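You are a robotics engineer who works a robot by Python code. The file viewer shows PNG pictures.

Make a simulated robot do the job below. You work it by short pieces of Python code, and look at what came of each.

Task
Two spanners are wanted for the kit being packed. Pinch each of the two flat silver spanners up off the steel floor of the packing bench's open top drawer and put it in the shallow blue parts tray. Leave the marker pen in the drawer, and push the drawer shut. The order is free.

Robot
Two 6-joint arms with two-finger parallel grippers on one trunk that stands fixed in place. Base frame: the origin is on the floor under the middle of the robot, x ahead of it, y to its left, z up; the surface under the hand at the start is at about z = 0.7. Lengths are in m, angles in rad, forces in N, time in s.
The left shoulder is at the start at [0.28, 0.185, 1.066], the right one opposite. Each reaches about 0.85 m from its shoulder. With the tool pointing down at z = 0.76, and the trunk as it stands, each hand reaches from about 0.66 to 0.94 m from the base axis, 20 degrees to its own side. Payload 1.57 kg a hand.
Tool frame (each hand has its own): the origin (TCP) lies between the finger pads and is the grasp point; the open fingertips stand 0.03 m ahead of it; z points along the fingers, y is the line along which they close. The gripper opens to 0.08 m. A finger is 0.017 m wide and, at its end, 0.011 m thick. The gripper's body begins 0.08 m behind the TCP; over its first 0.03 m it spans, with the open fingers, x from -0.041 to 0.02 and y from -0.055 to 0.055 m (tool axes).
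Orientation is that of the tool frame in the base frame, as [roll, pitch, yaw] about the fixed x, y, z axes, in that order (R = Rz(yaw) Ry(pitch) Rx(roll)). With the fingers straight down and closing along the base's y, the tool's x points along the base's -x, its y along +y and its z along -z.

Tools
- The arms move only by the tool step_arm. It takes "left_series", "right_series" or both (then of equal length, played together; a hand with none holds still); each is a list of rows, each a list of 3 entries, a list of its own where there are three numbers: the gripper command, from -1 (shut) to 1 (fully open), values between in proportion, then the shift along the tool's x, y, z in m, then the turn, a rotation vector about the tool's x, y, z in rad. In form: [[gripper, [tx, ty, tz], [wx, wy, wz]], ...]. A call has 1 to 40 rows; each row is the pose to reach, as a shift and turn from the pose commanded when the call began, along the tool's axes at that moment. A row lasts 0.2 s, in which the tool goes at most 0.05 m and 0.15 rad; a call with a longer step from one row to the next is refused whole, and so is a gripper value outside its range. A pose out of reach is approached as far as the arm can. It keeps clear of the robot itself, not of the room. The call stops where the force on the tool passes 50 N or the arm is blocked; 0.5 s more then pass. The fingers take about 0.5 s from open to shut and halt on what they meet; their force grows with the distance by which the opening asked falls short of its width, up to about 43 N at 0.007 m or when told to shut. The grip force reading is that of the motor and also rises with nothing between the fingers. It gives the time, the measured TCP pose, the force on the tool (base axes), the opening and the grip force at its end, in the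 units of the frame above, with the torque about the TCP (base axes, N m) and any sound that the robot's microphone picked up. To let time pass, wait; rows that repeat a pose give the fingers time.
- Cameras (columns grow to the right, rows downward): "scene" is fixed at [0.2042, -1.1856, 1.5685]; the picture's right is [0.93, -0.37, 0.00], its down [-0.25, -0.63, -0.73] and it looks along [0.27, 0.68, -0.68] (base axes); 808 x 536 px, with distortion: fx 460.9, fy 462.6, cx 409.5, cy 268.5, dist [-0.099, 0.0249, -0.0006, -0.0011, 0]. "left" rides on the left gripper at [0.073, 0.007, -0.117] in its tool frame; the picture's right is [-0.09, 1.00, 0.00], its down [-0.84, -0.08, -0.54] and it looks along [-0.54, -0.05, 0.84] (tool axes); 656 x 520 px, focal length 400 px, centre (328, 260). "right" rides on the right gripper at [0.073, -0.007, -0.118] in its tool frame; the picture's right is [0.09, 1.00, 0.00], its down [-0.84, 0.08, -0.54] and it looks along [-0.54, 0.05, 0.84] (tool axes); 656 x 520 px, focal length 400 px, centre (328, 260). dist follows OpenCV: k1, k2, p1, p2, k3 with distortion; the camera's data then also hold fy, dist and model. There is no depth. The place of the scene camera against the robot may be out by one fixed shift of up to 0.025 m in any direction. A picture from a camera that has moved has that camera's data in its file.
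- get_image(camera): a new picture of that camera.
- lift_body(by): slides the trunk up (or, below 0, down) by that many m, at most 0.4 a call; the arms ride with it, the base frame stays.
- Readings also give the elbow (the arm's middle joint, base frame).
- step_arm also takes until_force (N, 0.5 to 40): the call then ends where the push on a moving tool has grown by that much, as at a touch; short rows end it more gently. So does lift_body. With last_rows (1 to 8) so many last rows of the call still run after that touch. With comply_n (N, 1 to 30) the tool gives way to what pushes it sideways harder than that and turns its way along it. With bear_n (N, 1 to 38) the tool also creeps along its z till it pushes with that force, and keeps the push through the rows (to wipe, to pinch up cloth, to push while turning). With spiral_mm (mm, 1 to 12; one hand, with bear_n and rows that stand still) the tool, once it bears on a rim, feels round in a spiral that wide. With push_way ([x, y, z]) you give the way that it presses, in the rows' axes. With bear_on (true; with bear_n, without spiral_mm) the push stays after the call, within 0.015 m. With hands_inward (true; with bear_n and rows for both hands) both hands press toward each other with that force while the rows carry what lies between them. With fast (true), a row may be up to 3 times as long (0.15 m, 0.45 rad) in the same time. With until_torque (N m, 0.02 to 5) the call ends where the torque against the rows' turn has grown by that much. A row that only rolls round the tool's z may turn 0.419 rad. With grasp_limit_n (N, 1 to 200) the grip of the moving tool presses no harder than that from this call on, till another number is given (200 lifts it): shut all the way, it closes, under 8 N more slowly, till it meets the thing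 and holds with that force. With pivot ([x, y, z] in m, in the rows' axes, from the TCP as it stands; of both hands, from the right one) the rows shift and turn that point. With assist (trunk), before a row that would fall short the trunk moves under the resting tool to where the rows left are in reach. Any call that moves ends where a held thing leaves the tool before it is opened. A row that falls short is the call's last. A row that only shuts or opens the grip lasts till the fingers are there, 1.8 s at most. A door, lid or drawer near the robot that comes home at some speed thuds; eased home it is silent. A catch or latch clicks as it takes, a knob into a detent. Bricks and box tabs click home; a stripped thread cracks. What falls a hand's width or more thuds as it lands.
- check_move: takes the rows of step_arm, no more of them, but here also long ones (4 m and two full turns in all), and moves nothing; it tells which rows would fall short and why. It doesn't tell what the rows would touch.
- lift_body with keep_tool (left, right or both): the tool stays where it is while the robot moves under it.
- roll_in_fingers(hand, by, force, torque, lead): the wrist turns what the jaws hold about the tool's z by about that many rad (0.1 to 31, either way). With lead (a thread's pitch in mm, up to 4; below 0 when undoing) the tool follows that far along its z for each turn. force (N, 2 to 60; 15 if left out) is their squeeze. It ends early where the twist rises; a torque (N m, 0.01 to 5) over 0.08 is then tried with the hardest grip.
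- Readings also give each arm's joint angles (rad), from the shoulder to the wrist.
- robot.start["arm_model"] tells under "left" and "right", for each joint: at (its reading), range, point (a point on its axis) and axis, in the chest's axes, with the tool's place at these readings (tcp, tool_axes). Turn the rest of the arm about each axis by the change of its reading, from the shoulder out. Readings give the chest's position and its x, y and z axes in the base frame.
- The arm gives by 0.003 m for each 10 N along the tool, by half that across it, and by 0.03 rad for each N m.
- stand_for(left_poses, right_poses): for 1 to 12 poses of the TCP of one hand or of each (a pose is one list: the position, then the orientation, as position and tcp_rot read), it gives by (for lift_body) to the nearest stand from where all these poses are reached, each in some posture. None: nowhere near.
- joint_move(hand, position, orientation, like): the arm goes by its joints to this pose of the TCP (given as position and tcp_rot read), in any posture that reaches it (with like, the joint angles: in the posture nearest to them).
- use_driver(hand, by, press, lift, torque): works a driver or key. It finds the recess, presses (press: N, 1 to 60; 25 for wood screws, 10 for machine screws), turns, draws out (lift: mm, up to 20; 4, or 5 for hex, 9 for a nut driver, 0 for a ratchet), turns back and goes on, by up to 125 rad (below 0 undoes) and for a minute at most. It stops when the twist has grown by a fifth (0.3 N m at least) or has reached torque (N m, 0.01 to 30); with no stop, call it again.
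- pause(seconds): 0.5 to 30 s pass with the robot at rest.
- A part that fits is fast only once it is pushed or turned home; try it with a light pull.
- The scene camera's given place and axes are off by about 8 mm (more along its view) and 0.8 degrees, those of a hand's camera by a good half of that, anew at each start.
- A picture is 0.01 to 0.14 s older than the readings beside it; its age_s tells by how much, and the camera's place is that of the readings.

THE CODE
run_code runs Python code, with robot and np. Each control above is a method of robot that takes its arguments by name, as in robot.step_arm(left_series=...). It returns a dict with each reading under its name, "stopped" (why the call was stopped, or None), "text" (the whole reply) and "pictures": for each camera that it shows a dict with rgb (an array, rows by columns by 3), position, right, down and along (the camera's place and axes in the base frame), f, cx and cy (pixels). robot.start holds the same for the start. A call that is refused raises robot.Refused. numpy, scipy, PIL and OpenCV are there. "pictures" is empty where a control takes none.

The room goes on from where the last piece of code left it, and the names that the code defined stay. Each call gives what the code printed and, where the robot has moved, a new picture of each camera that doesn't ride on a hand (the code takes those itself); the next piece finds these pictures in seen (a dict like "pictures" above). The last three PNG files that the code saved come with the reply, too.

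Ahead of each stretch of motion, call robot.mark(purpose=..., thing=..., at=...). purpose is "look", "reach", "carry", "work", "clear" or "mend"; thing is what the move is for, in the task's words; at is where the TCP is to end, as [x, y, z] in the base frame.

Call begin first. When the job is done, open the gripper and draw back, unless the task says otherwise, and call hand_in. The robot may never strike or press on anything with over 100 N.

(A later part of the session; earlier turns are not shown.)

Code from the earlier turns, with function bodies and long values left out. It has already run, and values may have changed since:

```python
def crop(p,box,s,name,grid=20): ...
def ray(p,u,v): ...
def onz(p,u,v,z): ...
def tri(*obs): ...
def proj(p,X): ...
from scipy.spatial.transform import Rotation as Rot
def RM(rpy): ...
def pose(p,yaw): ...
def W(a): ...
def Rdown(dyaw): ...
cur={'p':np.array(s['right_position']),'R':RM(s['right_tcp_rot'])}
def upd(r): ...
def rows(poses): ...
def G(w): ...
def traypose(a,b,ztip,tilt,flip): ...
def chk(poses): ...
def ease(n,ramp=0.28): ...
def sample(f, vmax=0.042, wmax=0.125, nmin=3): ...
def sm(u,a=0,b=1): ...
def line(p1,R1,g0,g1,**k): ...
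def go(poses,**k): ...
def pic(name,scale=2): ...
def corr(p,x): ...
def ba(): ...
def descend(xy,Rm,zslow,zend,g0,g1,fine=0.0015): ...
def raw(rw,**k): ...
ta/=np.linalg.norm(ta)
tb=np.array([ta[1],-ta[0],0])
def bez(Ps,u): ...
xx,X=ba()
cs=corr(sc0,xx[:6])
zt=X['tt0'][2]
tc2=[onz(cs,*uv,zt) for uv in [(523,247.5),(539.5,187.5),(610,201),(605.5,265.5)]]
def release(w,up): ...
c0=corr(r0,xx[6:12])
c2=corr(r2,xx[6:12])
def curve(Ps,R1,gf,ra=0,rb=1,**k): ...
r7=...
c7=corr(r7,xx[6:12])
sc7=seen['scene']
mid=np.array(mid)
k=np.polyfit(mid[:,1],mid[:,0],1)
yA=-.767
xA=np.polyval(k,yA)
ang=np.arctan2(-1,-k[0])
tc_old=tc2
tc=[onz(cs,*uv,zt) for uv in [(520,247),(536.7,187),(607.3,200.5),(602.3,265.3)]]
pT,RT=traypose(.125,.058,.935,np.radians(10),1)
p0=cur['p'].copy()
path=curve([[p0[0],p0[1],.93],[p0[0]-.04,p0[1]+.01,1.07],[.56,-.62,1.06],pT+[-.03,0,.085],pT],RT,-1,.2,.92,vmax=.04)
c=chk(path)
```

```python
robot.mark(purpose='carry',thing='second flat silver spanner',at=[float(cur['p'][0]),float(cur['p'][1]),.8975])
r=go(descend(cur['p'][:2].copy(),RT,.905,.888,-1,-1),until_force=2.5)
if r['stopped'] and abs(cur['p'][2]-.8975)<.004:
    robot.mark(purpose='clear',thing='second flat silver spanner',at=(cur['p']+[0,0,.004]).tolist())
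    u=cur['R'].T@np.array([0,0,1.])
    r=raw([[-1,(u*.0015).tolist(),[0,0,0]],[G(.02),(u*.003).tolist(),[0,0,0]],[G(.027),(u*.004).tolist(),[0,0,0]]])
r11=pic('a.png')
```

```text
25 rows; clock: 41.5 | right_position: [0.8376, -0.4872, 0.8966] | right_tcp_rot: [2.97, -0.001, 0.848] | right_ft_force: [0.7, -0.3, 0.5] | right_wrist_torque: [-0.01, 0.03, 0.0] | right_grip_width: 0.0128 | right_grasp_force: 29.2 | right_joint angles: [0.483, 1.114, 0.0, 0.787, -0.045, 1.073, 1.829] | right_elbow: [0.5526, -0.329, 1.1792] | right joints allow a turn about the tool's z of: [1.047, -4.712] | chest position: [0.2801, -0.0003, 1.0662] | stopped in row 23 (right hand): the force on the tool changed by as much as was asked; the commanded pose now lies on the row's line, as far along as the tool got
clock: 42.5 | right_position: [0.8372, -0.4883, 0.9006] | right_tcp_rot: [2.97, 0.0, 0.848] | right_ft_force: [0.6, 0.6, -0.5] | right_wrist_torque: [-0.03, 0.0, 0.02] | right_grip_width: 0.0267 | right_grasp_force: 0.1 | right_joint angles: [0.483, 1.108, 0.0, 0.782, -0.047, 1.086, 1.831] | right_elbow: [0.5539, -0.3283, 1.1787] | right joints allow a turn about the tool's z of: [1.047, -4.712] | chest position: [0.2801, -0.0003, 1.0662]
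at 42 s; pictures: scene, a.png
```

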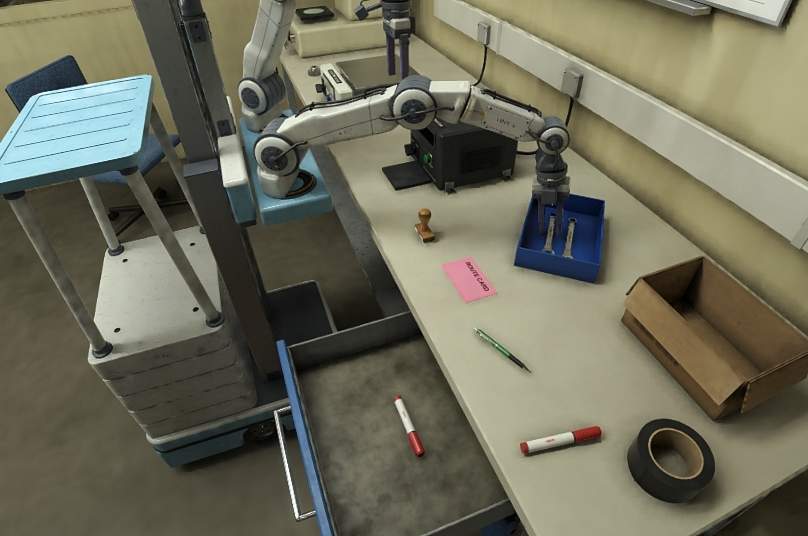

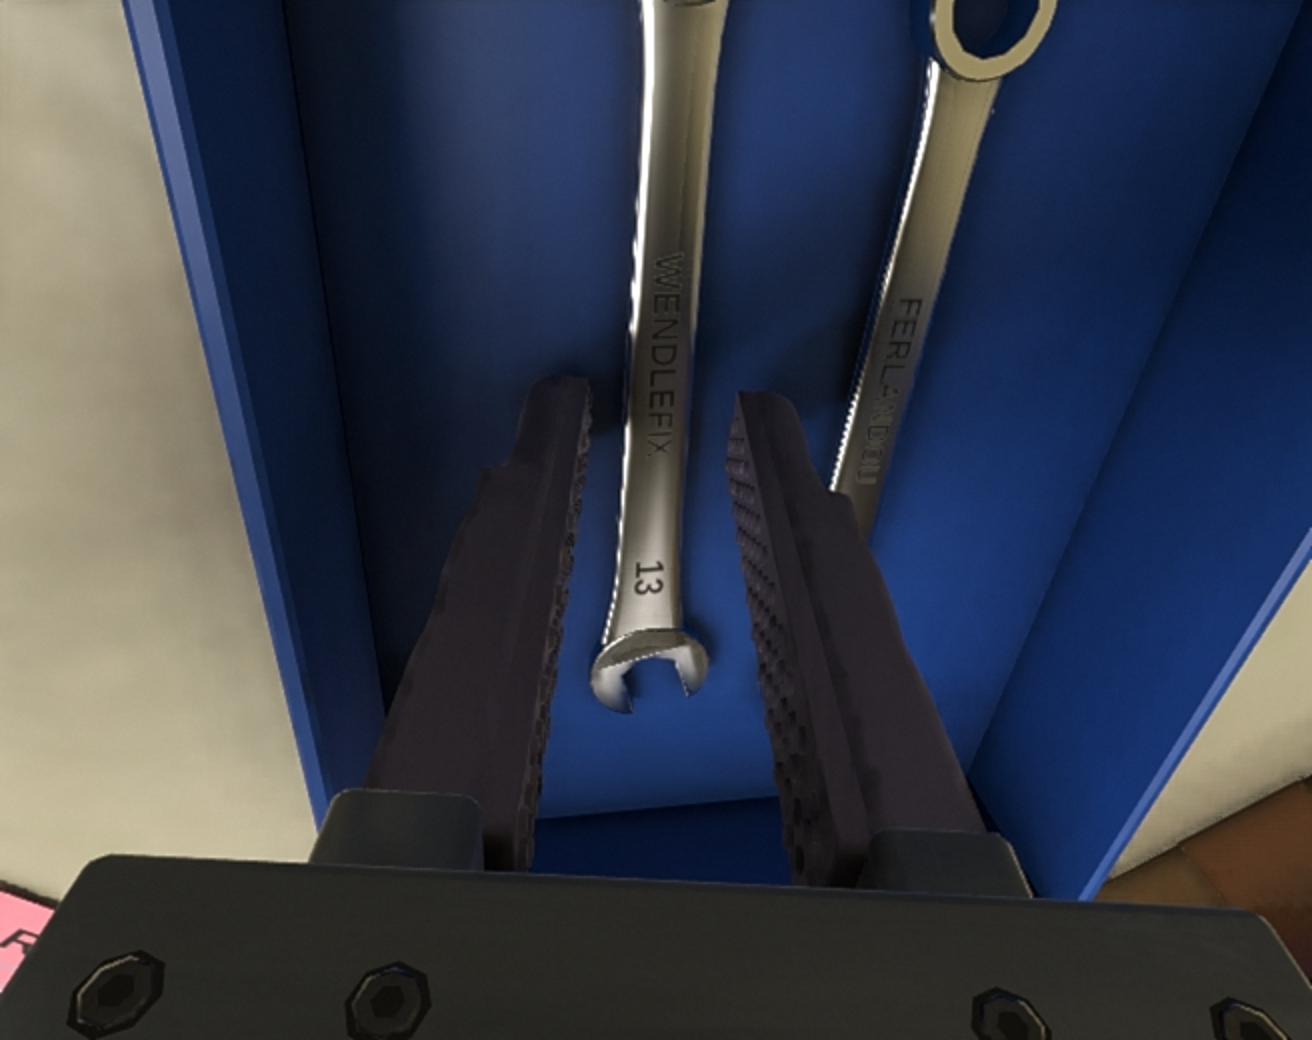

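```python
print('left wall foot',onz(c0,358,0,.70),onz(c0,338,205,.70),onz(c2,537,10,.70),onz(c2,478,320,.70))
print('right wall foot',onz(c0,17,0,.70),onz(c0,67,185,.70))
for z in (.73,.75,.77,.79):
    a=onz(cs,275,411,z);b=onz(cs,297,518,z);print('handle',z,a,b,(a+b)/2)
for z in (.78,.79,.80,.81):
    print('wall top',z,onz(cs,287,347,z),onz(cs,410,311,z),onz(cs,508,499,z),onz(c0,369.5,0,z),onz(c0,26,180,z))
for z in (.80,.81,.82): print('front',onz(cs,276,340,z),onz(cs,284,339,z),onz(cs,322,535,z),onz(cs,332,535,z))
for uv in [(0,194),(230,210),(650,243)]: print('edge',onz(c0,*uv,.862))
for uv in [(0,181),(230,199)]:
    o,d=ray(c0,*uv);print('under edge',o+d*(.452-o[0])/d[0])
crop(seen['scene'],(250,320,560,536),5,'a.png')
def Rp(t,dy=0): return Rot.from_euler('y',-t).as_matrix()@Rdown(dy)
for y in (-.72,-.74,-.757):
    for t in (0,.1,.2):
        Rm=Rp(t)
        print(y,t,chk([([.6,-.55,1.05],Rdown(-1.5),0),([.2,-.7,.95],Rdown(-.3),0),([.085,y,.86],Rm,0),([.085,y,.765],Rm,0),([.42,y,.765],Rp(.35),0)]))
```

```text
left wall foot [ 0.2122 -0.533   0.7   ] [ 0.5032 -0.5292  0.7   ] [ 0.2006 -0.527   0.7   ] [ 0.327 -0.526  0.7  ]
right wall foot [ 0.2514 -0.9727  0.7   ] [ 0.5069 -0.9752  0.7   ]
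handle 0.73 [ 0.1228 -0.6336  0.73  ] [ 0.1215 -0.8569  0.73  ] [ 0.1222 -0.7452  0.73  ]
handle 0.75 [ 0.1249 -0.6468  0.75  ] [ 0.1237 -0.8648  0.75  ] [ 0.1243 -0.7558  0.75  ]
handle 0.77 [ 0.127 -0.66   0.77 ] [ 0.1258 -0.8727  0.77  ] [ 0.1264 -0.7663  0.77  ]
handle 0.79 [ 0.1292 -0.6732  0.79  ] [ 0.128  -0.8805  0.79  ] [ 0.1286 -0.7769  0.79  ]
wall top 0.78 [ 0.179  -0.5212  0.78  ] [ 0.4629 -0.5226  0.78  ] [ 0.461  -0.9756  0.78  ] [ 0.2117 -0.5251  0.78  ] [ 0.4668 -0.9788  0.78  ]
wall top 0.79 [ 0.1794 -0.5296  0.79  ] [ 0.4597 -0.531   0.79  ] [ 0.4579 -0.9783  0.79  ] [ 0.2118 -0.526   0.79  ] [ 0.4622 -0.9713  0.79  ]
wall top 0.8 [ 0.1798 -0.5381  0.8   ] [ 0.4565 -0.5394  0.8   ] [ 0.4547 -0.981   0.8   ] [ 0.2119 -0.5269  0.8   ] [ 0.4575 -0.9637  0.8   ]
wall top 0.81 [ 0.1802 -0.5465  0.81  ] [ 0.4533 -0.5479  0.81  ] [ 0.4515 -0.9837  0.81  ] [ 0.212  -0.5277  0.81  ] [ 0.4529 -0.9561  0.81  ]
front [ 0.1611 -0.5108  0.8   ] [ 0.1777 -0.5144  0.8   ] [ 0.1601 -0.9234  0.8   ] [ 0.1747 -0.9289  0.8   ]
front [ 0.1618 -0.5196  0.81  ] [ 0.1782 -0.5232  0.81  ] [ 0.1608 -0.9268  0.81  ] [ 0.1752 -0.9322  0.81  ]
front [ 0.1624 -0.5285  0.82  ] [ 0.1786 -0.5319  0.82  ] [ 0.1615 -0.9303  0.82  ] [ 0.1757 -0.9356  0.82  ]
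edge [ 0.4503 -0.9543  0.862 ]
edge [ 0.4471 -0.6746  0.862 ]
edge [ 0.4463 -0.1245  0.862 ]
under edge [ 0.452  -0.9818  0.8215]
under edge [ 0.452  -0.6835  0.8195]
-0.72 0 every row is in reach
-0.72 0.1 every row is in reach
-0.72 0.2 right hand would fall short: row 3, 4 (row 3: joint 1 at its end (1 is at the shoulder); short by 0.018 m and 0.035 rad; another posture of the arm reaches the last pose; with assist the robot looks for a place from which the rows are in reach)
-0.74 0 every row is in reach
-0.74 0.1 every row is in reach
-0.74 0.2 right hand would fall short: row 3, 4 (row 3: joint 1 at its end (1 is at the shoulder); short by 0.011 m and 0.017 rad; another posture of the arm reaches the last pose; with assist the robot looks for a place from which the rows are in reach)
-0.757 0 every row is in reach
-0.757 0.1 every row is in reach
-0.757 0.2 right hand would fall short: row 3, 4 (row 3: joint 1 at its end (1 is at the shoulder); short by 0.004 m and 0.017 rad; another posture of the arm reaches the last pose; with assist the robot looks for a place from which the rows are in reach)
at 42 s; pictures: scene, a.png
```

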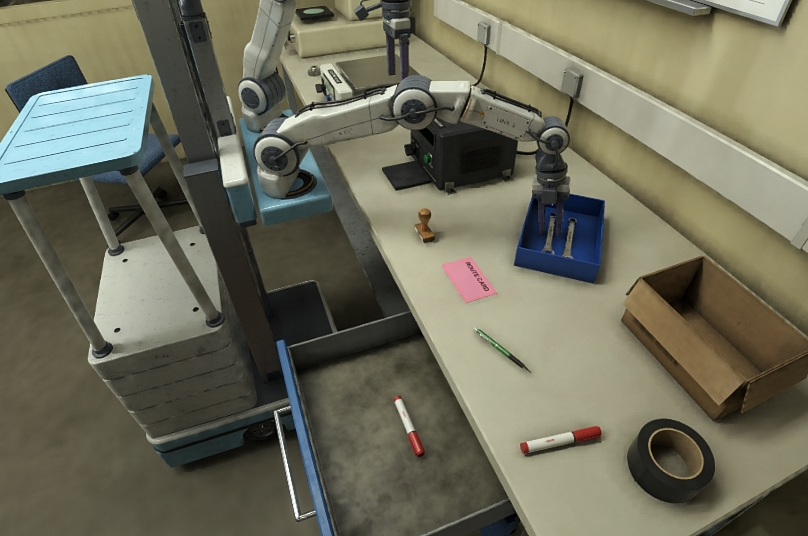

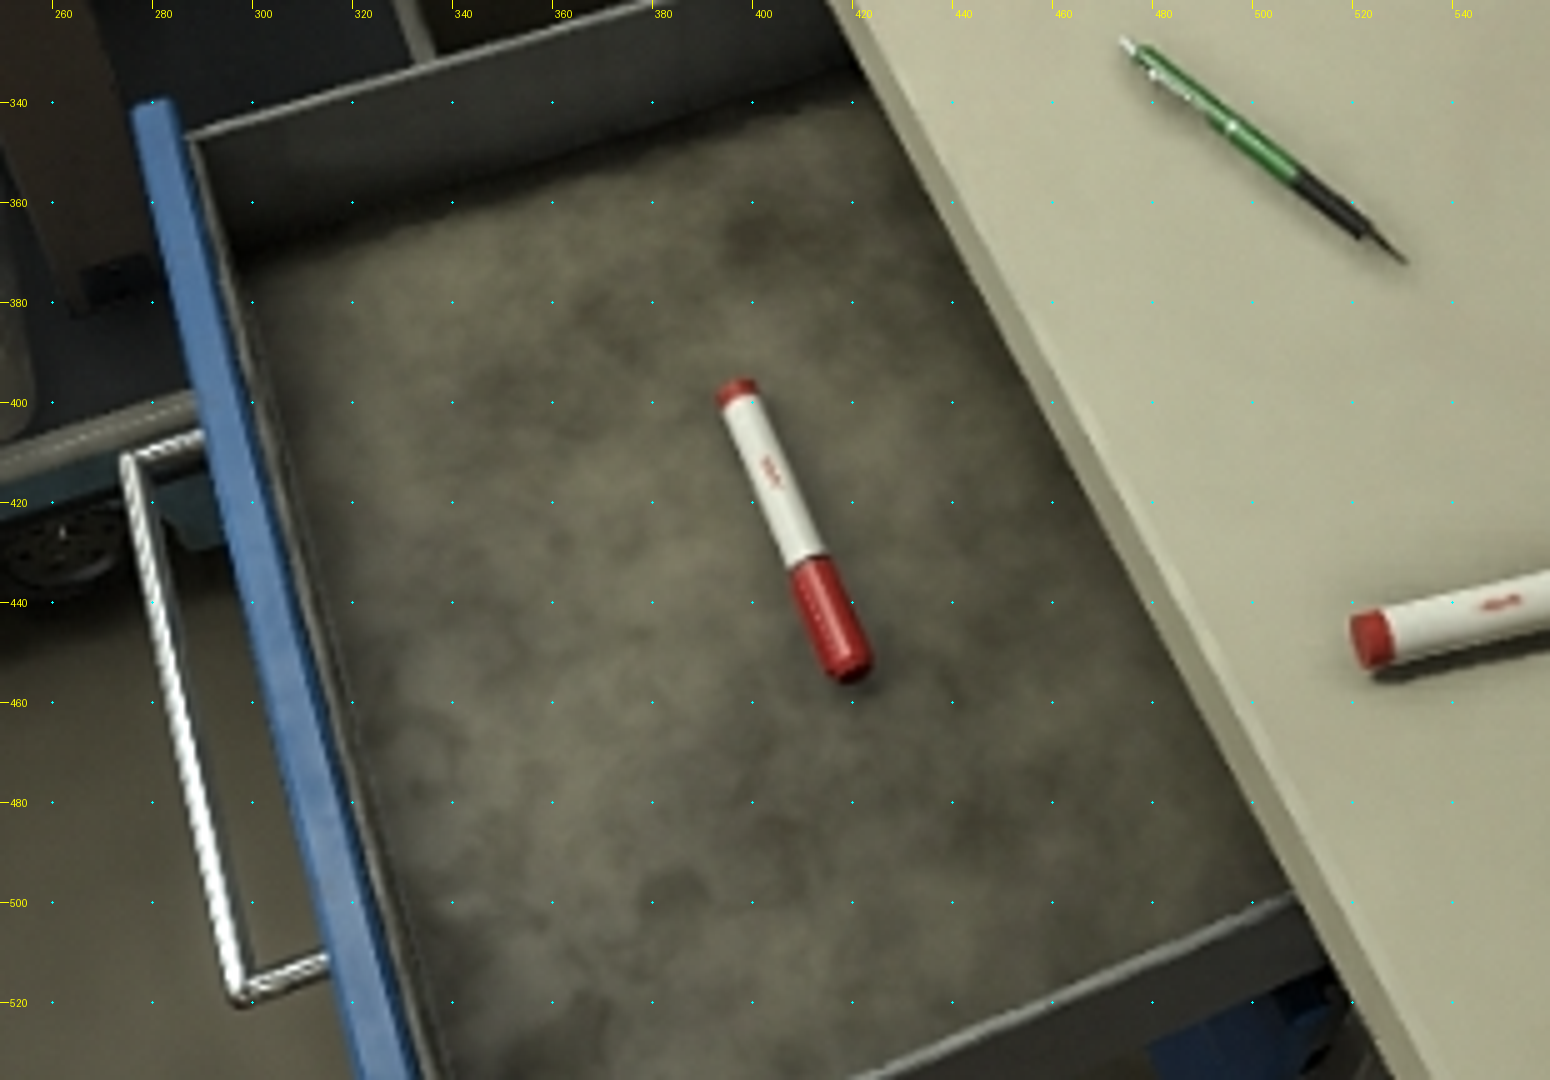

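```python
p0=cur['p'].copy();pH=np.array([.09,-.745,.752]);RH=Rp(.1)
path=curve([p0+[-.012,.01,.15],[.72,-.50,1.08],[.06,-.745,1.10],[.075,-.745,.97],pH],RH,G(.027),.1,.9,vmax=.045,wmax=.12)
for p,Rm,g in path: print(p+Rm[:,2]*.03)
c=chk(path);print(c)
tips=np.array([p+Rm[:,2]*.03 for p,Rm,g in path])
ok=all(t[2]>.86 for t in tips if .125<t[0]<.42) and all(t[2]>.94 for t in tips if .42<=t[0]<.81)
print(ok)
if c.startswith('every') and ok:
    robot.mark(purpose='reach',thing='top drawer',at=pH.tolist())
    r=go(path)
    r12=pic('a.png')
```

```text
[ 0.8399 -0.491   0.8824]
[ 0.8329 -0.4902  0.9128]
[ 0.811  -0.4936  0.9488]
[ 0.7764 -0.5022  0.9751]
[ 0.7413 -0.5123  0.9908]
[ 0.7069 -0.5228  1.0013]
[ 0.6707 -0.5342  1.0092]
[ 0.6314 -0.547   1.0152]
[ 0.5896 -0.5609  1.0195]
[ 0.5474 -0.5752  1.0219]
[ 0.5052 -0.5897  1.0226]
[ 0.4631 -0.6043  1.0217]
[ 0.421  -0.6191  1.0192]
[ 0.3791 -0.6339  1.0151]
[ 0.3374 -0.6488  1.009 ]
[ 0.2961 -0.6638  1.0007]
[ 0.2565 -0.6782  0.9901]
[ 0.2204 -0.6915  0.9773]
[ 0.1882 -0.7036  0.9621]
[ 0.1601 -0.7142  0.9444]
[ 0.1352 -0.7239  0.9227]
[ 0.1125 -0.7331  0.8924]
[ 0.0963 -0.7402  0.8514]
[ 0.0902 -0.7437  0.8074]
[ 0.0904 -0.7448  0.7647]
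[ 0.0922 -0.745   0.7336]
[ 0.093  -0.745   0.7221]
every row is in reach
True
27 rows; clock: 48.3 | right_position: [0.0901, -0.7447, 0.7491] | right_tcp_rot: [-3.139, 0.099, -3.14] | right_ft_force: [-0.5, 0.5, -0.5] | right_wrist_torque: [0.0, -0.01, 0.01] | right_grip_width: 0.0267 | right_grasp_force: 0.0 | right_joint angles: [1.932, 1.382, 0.0, 0.726, 0.108, 1.072, -1.986] | right_elbow: [0.1637, -0.4919, 1.0942] | right joints allow a turn about the tool's z of: [4.887, -0.873] | chest position: [0.2801, -0.0003, 1.0662]
at 48 s; pictures: scene, a.png
```

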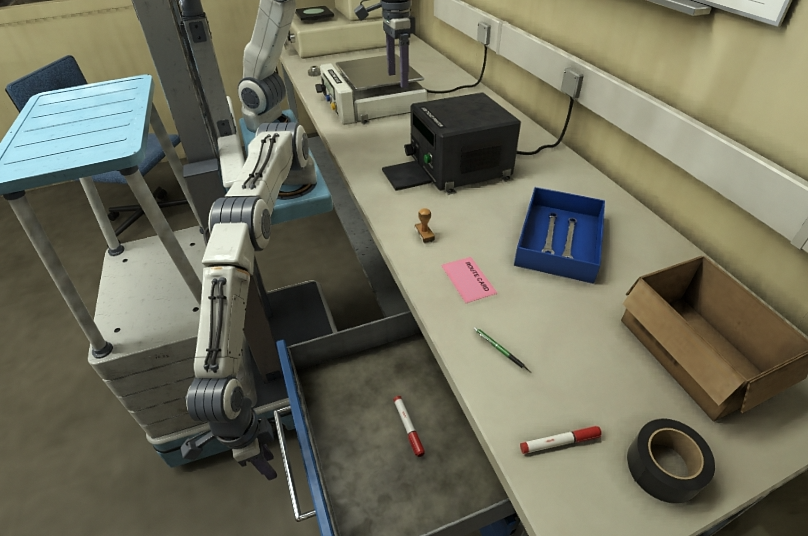

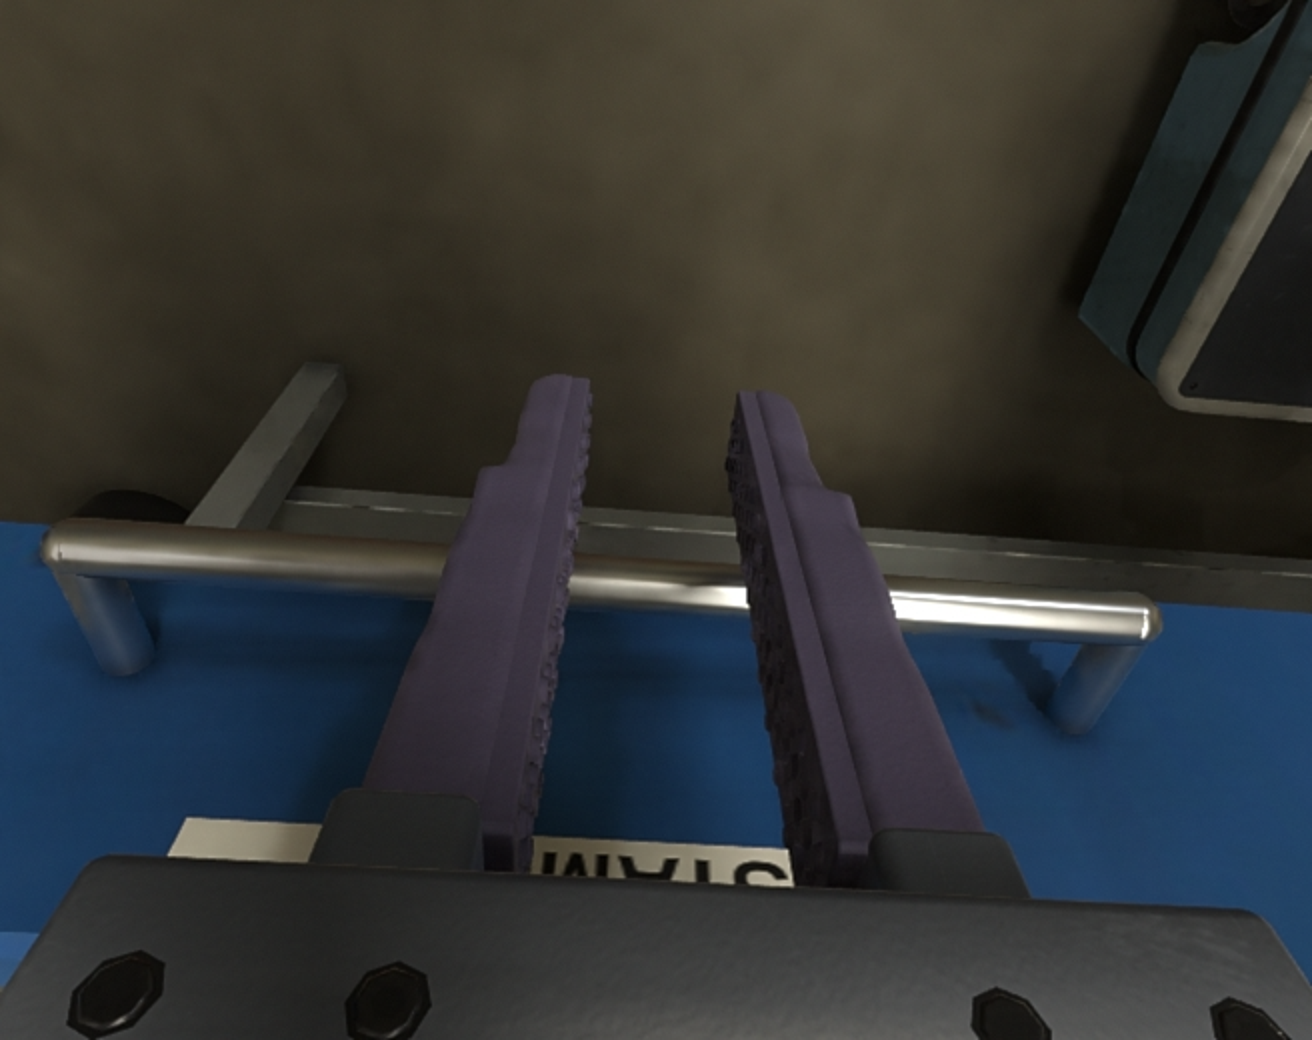

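```python
c12=corr(r12,xx[6:12])
print(tri((cs,275.5,411),(c12,568,309)),tri((cs,297,518),(c12,34,273)))
crop(seen['scene'],(440,470,560,536),10,'a.png',10)
for uv in [(479,530),(500,521),(510,517)]:
    o,d=ray(cs,*uv)
    print(uv,[o+d*(x-o[0])/d[0] for x in (.46,.48,.50)])
for uv in [(349,183),(348.5,192),(353,160)]:
    o,d=ray(c0,*uv)
    print(uv,[o+d*(x-o[0])/d[0] for x in (.46,.48,.50)])
```

```text
(array([ 0.1247, -0.6392,  0.7363]), [np.float64(0.0009149718502381198), np.float64(0.0009149718502380254)]) (array([ 0.1228, -0.8601,  0.739 ]), [np.float64(0.0005031290664174769), np.float64(0.0005031290664171549)])
(479, 530) [array([ 0.46  , -0.9337,  0.4951]), array([ 0.48  , -0.9133,  0.4087]), array([ 0.5   , -0.8929,  0.3224])]
(500, 521) [array([ 0.46  , -0.9778,  0.6787]), array([ 0.48  , -0.9609,  0.6071]), array([ 0.5   , -0.9441,  0.5355])]
(510, 517) [array([ 0.46  , -0.9945,  0.7461]), array([ 0.48  , -0.979 ,  0.6799]), array([ 0.5   , -0.9634,  0.6138])]
(349, 183) [array([ 0.46  , -0.5158,  0.7062]), array([ 0.48  , -0.5112,  0.6558]), array([ 0.5   , -0.5066,  0.6054])]
(348.5, 192) [array([ 0.46  , -0.5183,  0.7431]), array([ 0.48  , -0.5139,  0.6958]), array([ 0.5   , -0.5094,  0.6484])]
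(353, 160) [array([ 0.46  , -0.5032,  0.591 ]), array([ 0.48  , -0.4975,  0.5311]), array([ 0.5   , -0.4919,  0.4712])]
at 48 s; pictures: a.png
```

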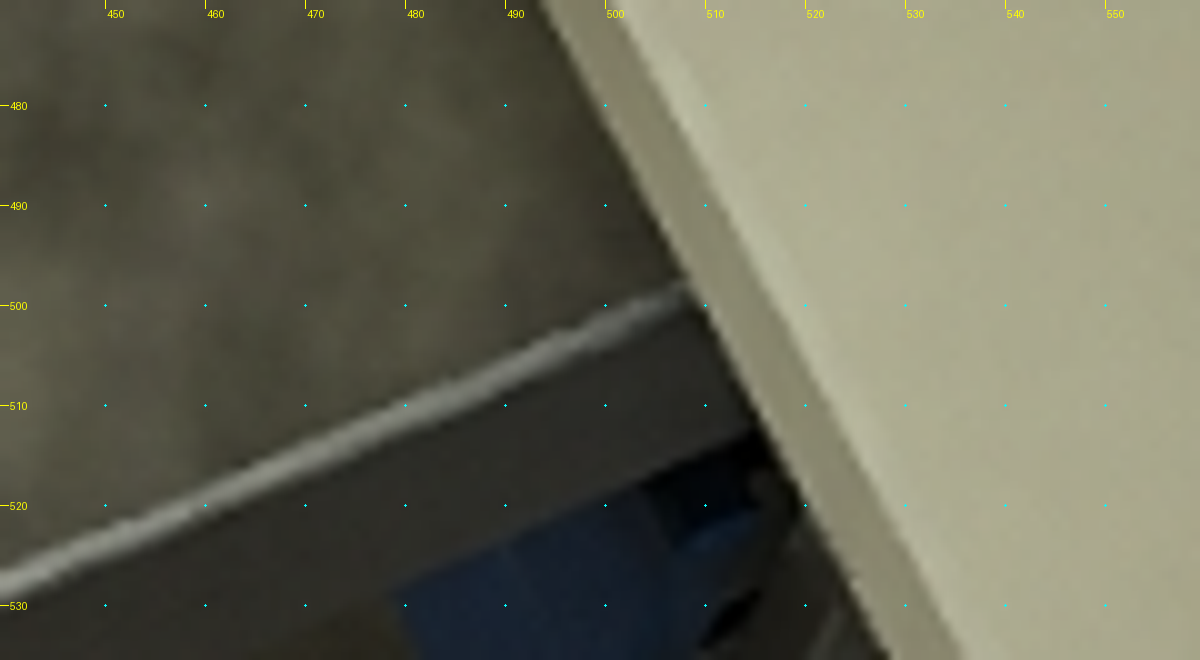

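```python
p0=cur['p'].copy()
st=np.r_[.003,.004,.004,.004,.004,.005,.007,.009,.011,.013,.0145,.0155,[.016]*6,.0155,.0145,.013,.0115,.01,.008,.006,.004,.003]
xs=p0[0]+np.cumsum(st);print(xs[-1],len(xs))
path=[]
for x in xs:
    u=sm(x,.10,.36);path.append((np.array([x,-.745,p0[2]+(.744-p0[2])*u]),Rp(.1+.35*u),G(.027)))
c=chk(path);print(c)
if c.startswith('every'):
    robot.mark(purpose='work',thing='top drawer',at=[.415,-.745,.744])
    r=go(path)
    r13=pic('a.png')
```

```text
0.36560000000000015 27
every row is in reach
27 rows; clock: 54.1 | right_position: [0.3658, -0.7464, 0.7455] | right_tcp_rot: [3.14, 0.448, 3.141] | right_ft_force: [-3.3, -0.4, -1.5] | right_wrist_torque: [-0.05, 0.12, 0.06] | right_grip_width: 0.0268 | right_grasp_force: 0.0 | right_joint angles: [1.592, 1.29, 0.0, 1.038, 0.579, 0.911, -1.974] | right_elbow: [0.2711, -0.5082, 1.124] | right joints allow a turn about the tool's z of: [4.887, -0.873] | chest position: [0.2801, -0.0004, 1.0662]
at 54 s; pictures: scene, a.png
```

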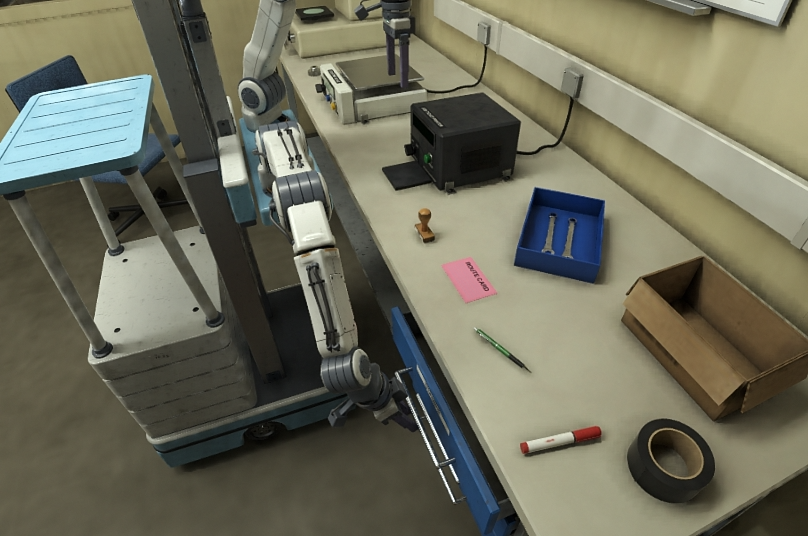

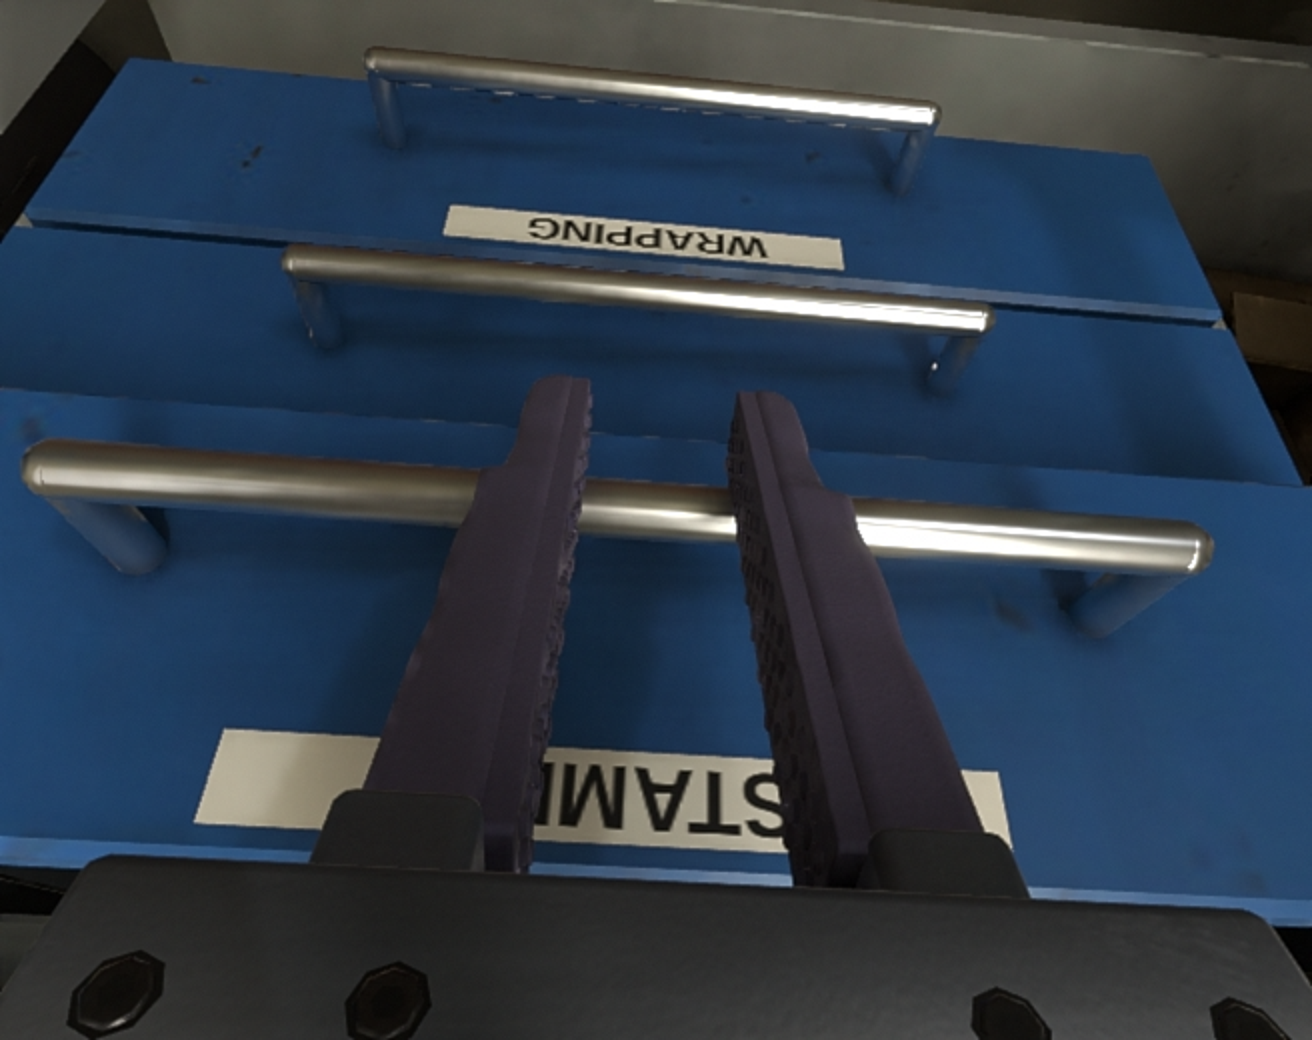

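```python
def bar(c,a,b,Lb=.221):
    o,d1=ray(c,*a);_,d2=ray(c,*b)
    t=np.linalg.lstsq(np.c_[-d1,d2],np.array([0,Lb,0]),rcond=None)[0]
    return o+(d1*t[0]+d2*t[1])/2
c13=corr(r13,xx[6:12])
for a,b in [((26,233),(593,273.5)),((150,131),(489,160)),((188.5,29.5),(464,57))]: print(bar(c13,a,b))
```

```text
[ 0.3844 -0.7499  0.7359]
[ 0.4361 -0.7502  0.6201]
[ 0.4354 -0.751   0.5047]
at 54 s; pictures: none, as the robot has not moved
```

```python
p0=cur['p'].copy();Rm=cur['R'].copy()
xs=p0[0]+np.cumsum(np.r_[.003,[.0048]*7,.004,.003,.002,[.0015]*11])
robot.mark(purpose='work',thing='top drawer',at=[.418,float(p0[1]),float(p0[2])])
r=go([(np.array([x,p0[1],p0[2]]),Rm,G(.027)) for x in xs],until_force=10)
r14=pic('a.png')
```

```text
22 rows; clock: 58.0 | right_position: [0.4133, -0.7464, 0.7456] | right_tcp_rot: [3.142, 0.444, 3.141] | right_ft_force: [-2.7, -0.9, -1.2] | right_wrist_torque: [0.0, 0.03, -0.01] | right_grip_width: 0.027 | right_grasp_force: 0.0 | right_joint angles: [1.506, 1.288, 0.0, 1.037, 0.593, 0.88, -1.904] | right_elbow: [0.2988, -0.5114, 1.1221] | right joints allow a turn about the tool's z of: [4.887, -1.047] | chest position: [0.2801, -0.0003, 1.0662] | heard: click | stopped in row 17 (right hand): the force on the tool changed by as much as was asked; the commanded pose now lies on the row's line, as far along as the tool got
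at 58 s; pictures: scene, a.png
```

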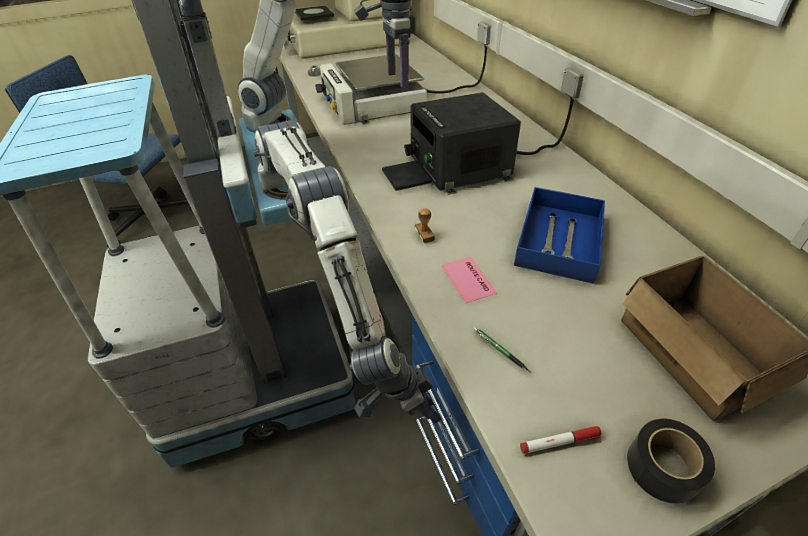

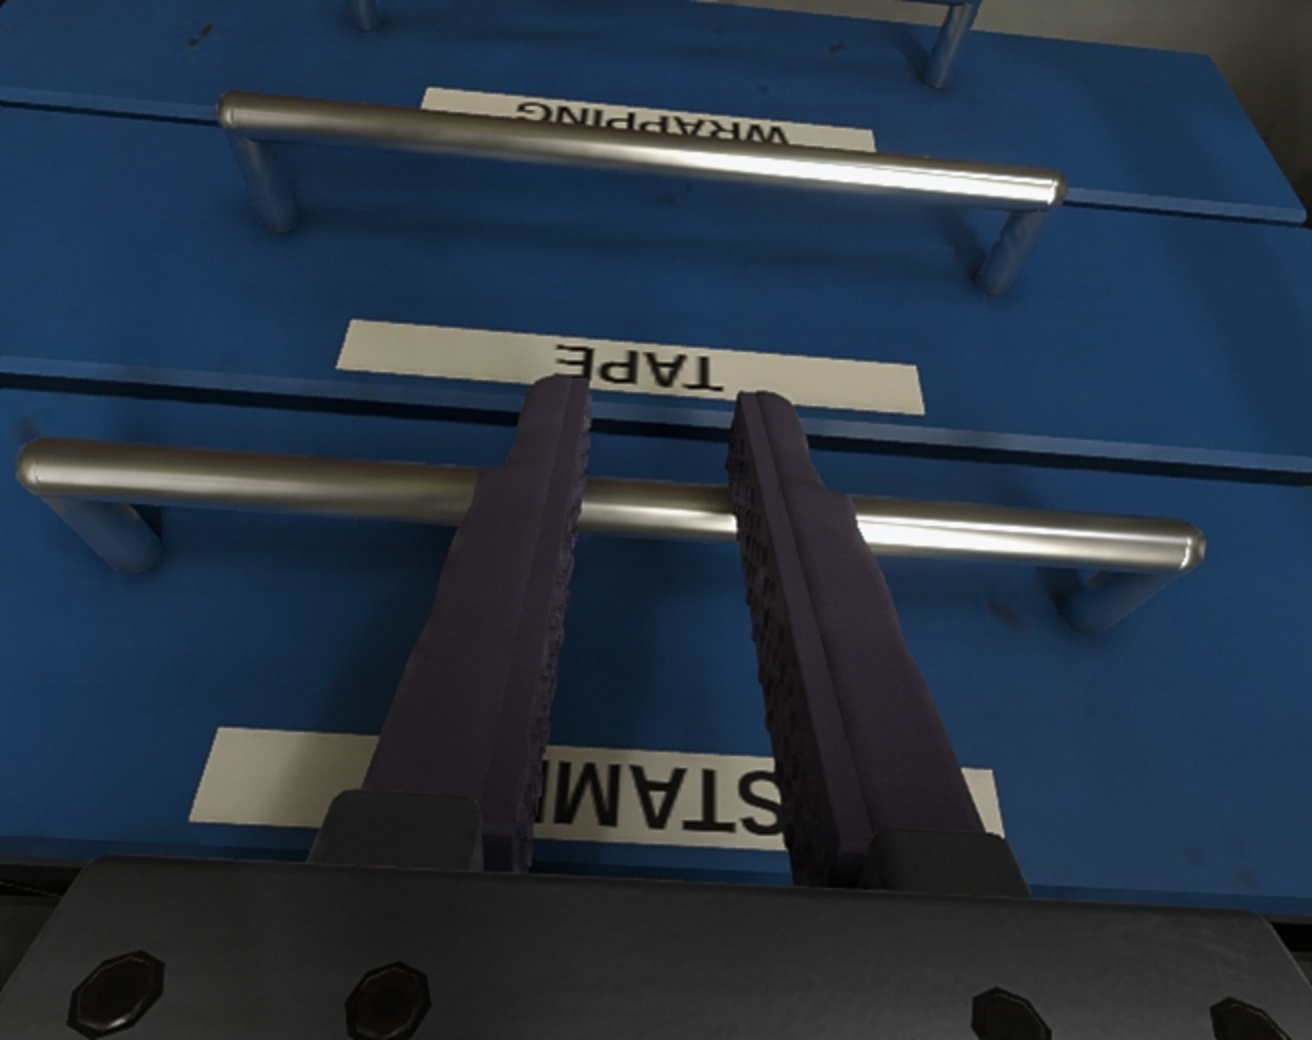

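```python
c14=corr(r14,xx[6:12])
for a,b in [((23,232.5),(588.5,273)),((118,55),(523,94.5))]: print(bar(c14,a,b))
# labels lie on the fronts and are equally wide
for Lw in (.19,):
    print('top label',bar(c14,(108.3,363.5),(496,384.5),Lw),bar(c14,(94.3,410),(503,432),Lw))
    print('mid label',bar(c14,(175.3,159.7),(458.3,182.5),Lw),bar(c14,(167.7,183.7),(462.3,207.3),Lw))
    print('low label',bar(c14,(213.3,43.2),(435.5,64),Lw))
crop(seen['scene'],(390,300,550,536),5,'a.png',10)
crop(r14,(380,60,656,260),5,'b.png')
for x,z in ((.432,.736),(.436,.736),(.436,.62),(.436,.505)): print(proj(cs,[x,-.8605,z]))
```

```text
[ 0.4334 -0.751   0.7362]
[ 0.4345 -0.7519  0.6205]
top label [ 0.4981 -0.7501  0.7654] [ 0.4995 -0.75    0.7869]
mid label [ 0.4991 -0.7508  0.6293] [ 0.4995 -0.7507  0.6502]
low label [ 0.5004 -0.752   0.4918]
[460.6602 456.2688]
[462.5896 455.4982]
[458.47   480.4765]
[455.0308 501.1143]
at 58 s; pictures: a.png, b.png
```

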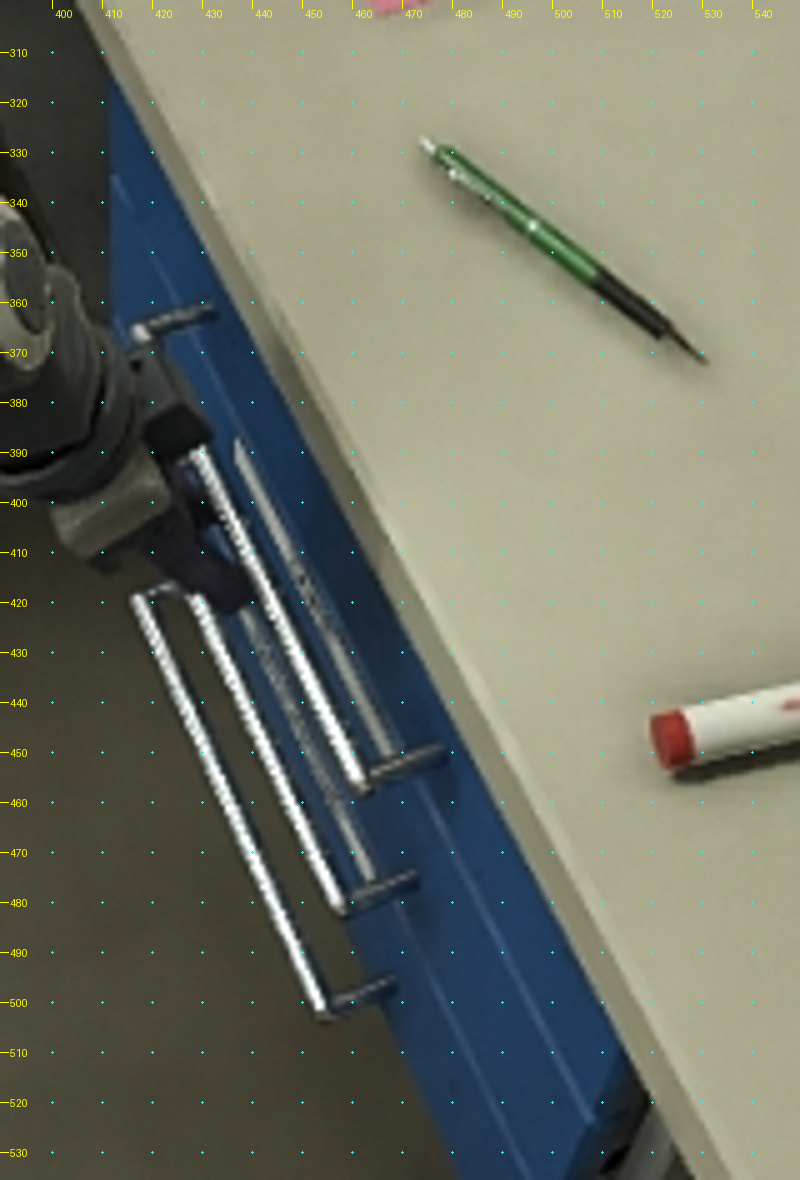

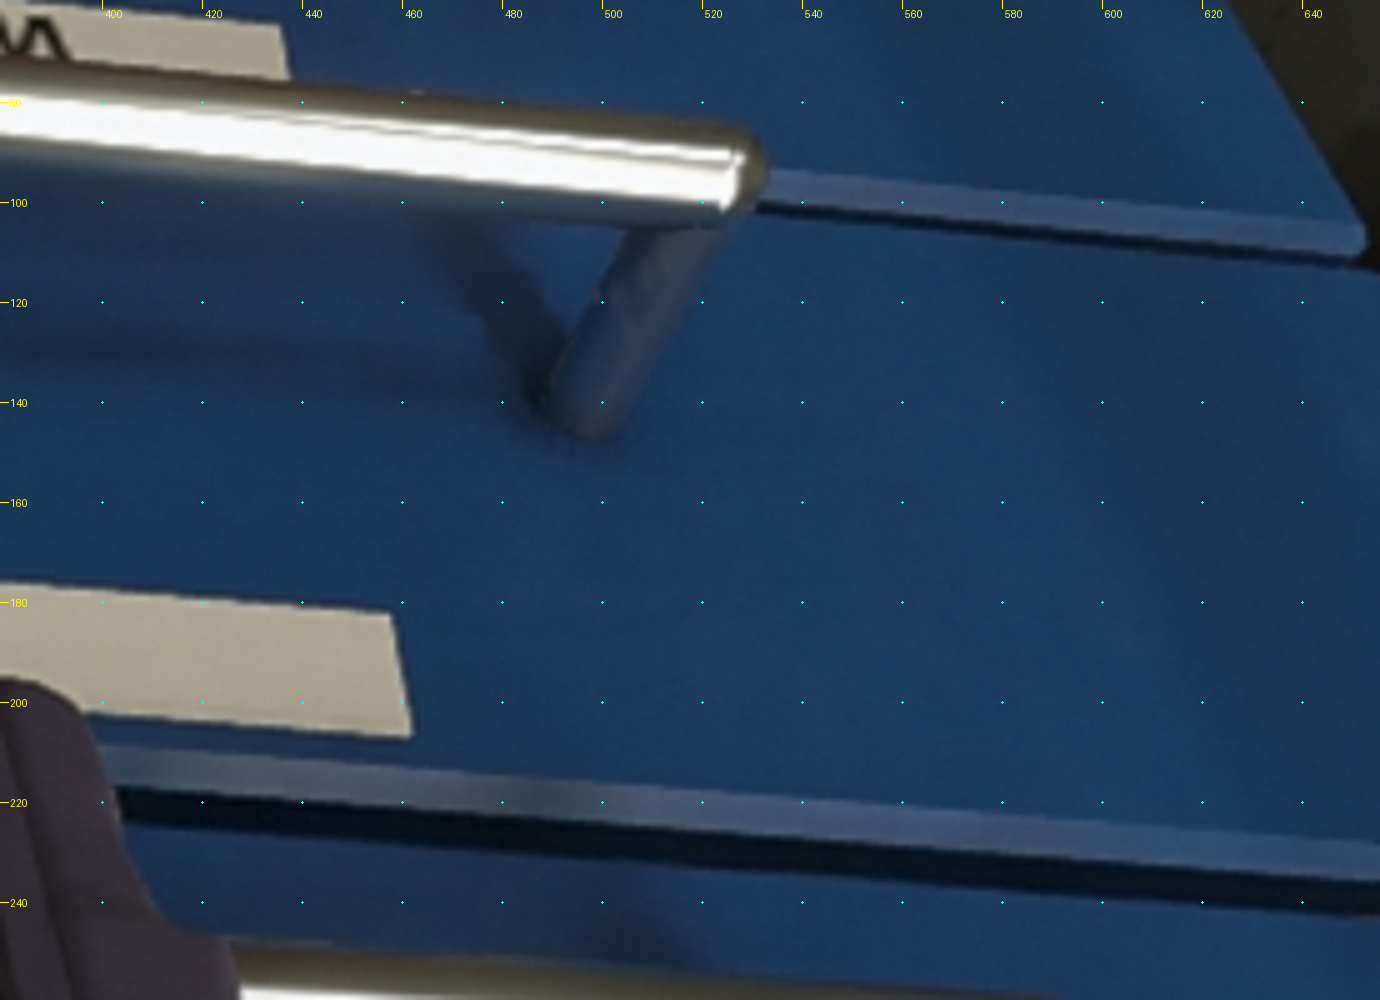

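```python
p0=cur['p'].copy();pE=np.array([.29,-.72,.86])
path=curve([p0+[-.07,0,.025],pE],Rp(.3),lambda u:G(.027+.053*sm(u,.2,.7)),.2,1)
robot.mark(purpose='clear',thing='top drawer',at=pE.tolist())
r=go(path)
r15=pic('a.png')
sf=robot.get_image(camera='scene')['pictures']['scene']
crop(sf,(380,160,660,536),3,'b.png',0)
```

```text
7 rows; clock: 59.8 | right_position: [0.2902, -0.7191, 0.8608] | right_tcp_rot: [3.139, 0.311, 3.14] | right_ft_force: [0.4, -0.2, 0.1] | right_wrist_torque: [-0.01, -0.03, 0.0] | right_grip_width: 0.0792 | right_grasp_force: 0.2 | right_joint angles: [1.681, 0.949, 0.0, 1.292, 0.377, 0.969, -1.904] | right_elbow: [0.2472, -0.4753, 1.2289] | right joints allow a turn about the tool's z of: [4.887, -1.047] | chest position: [0.2801, -0.0003, 1.0662]
at 60 s; pictures: scene, a.png, b.png
```

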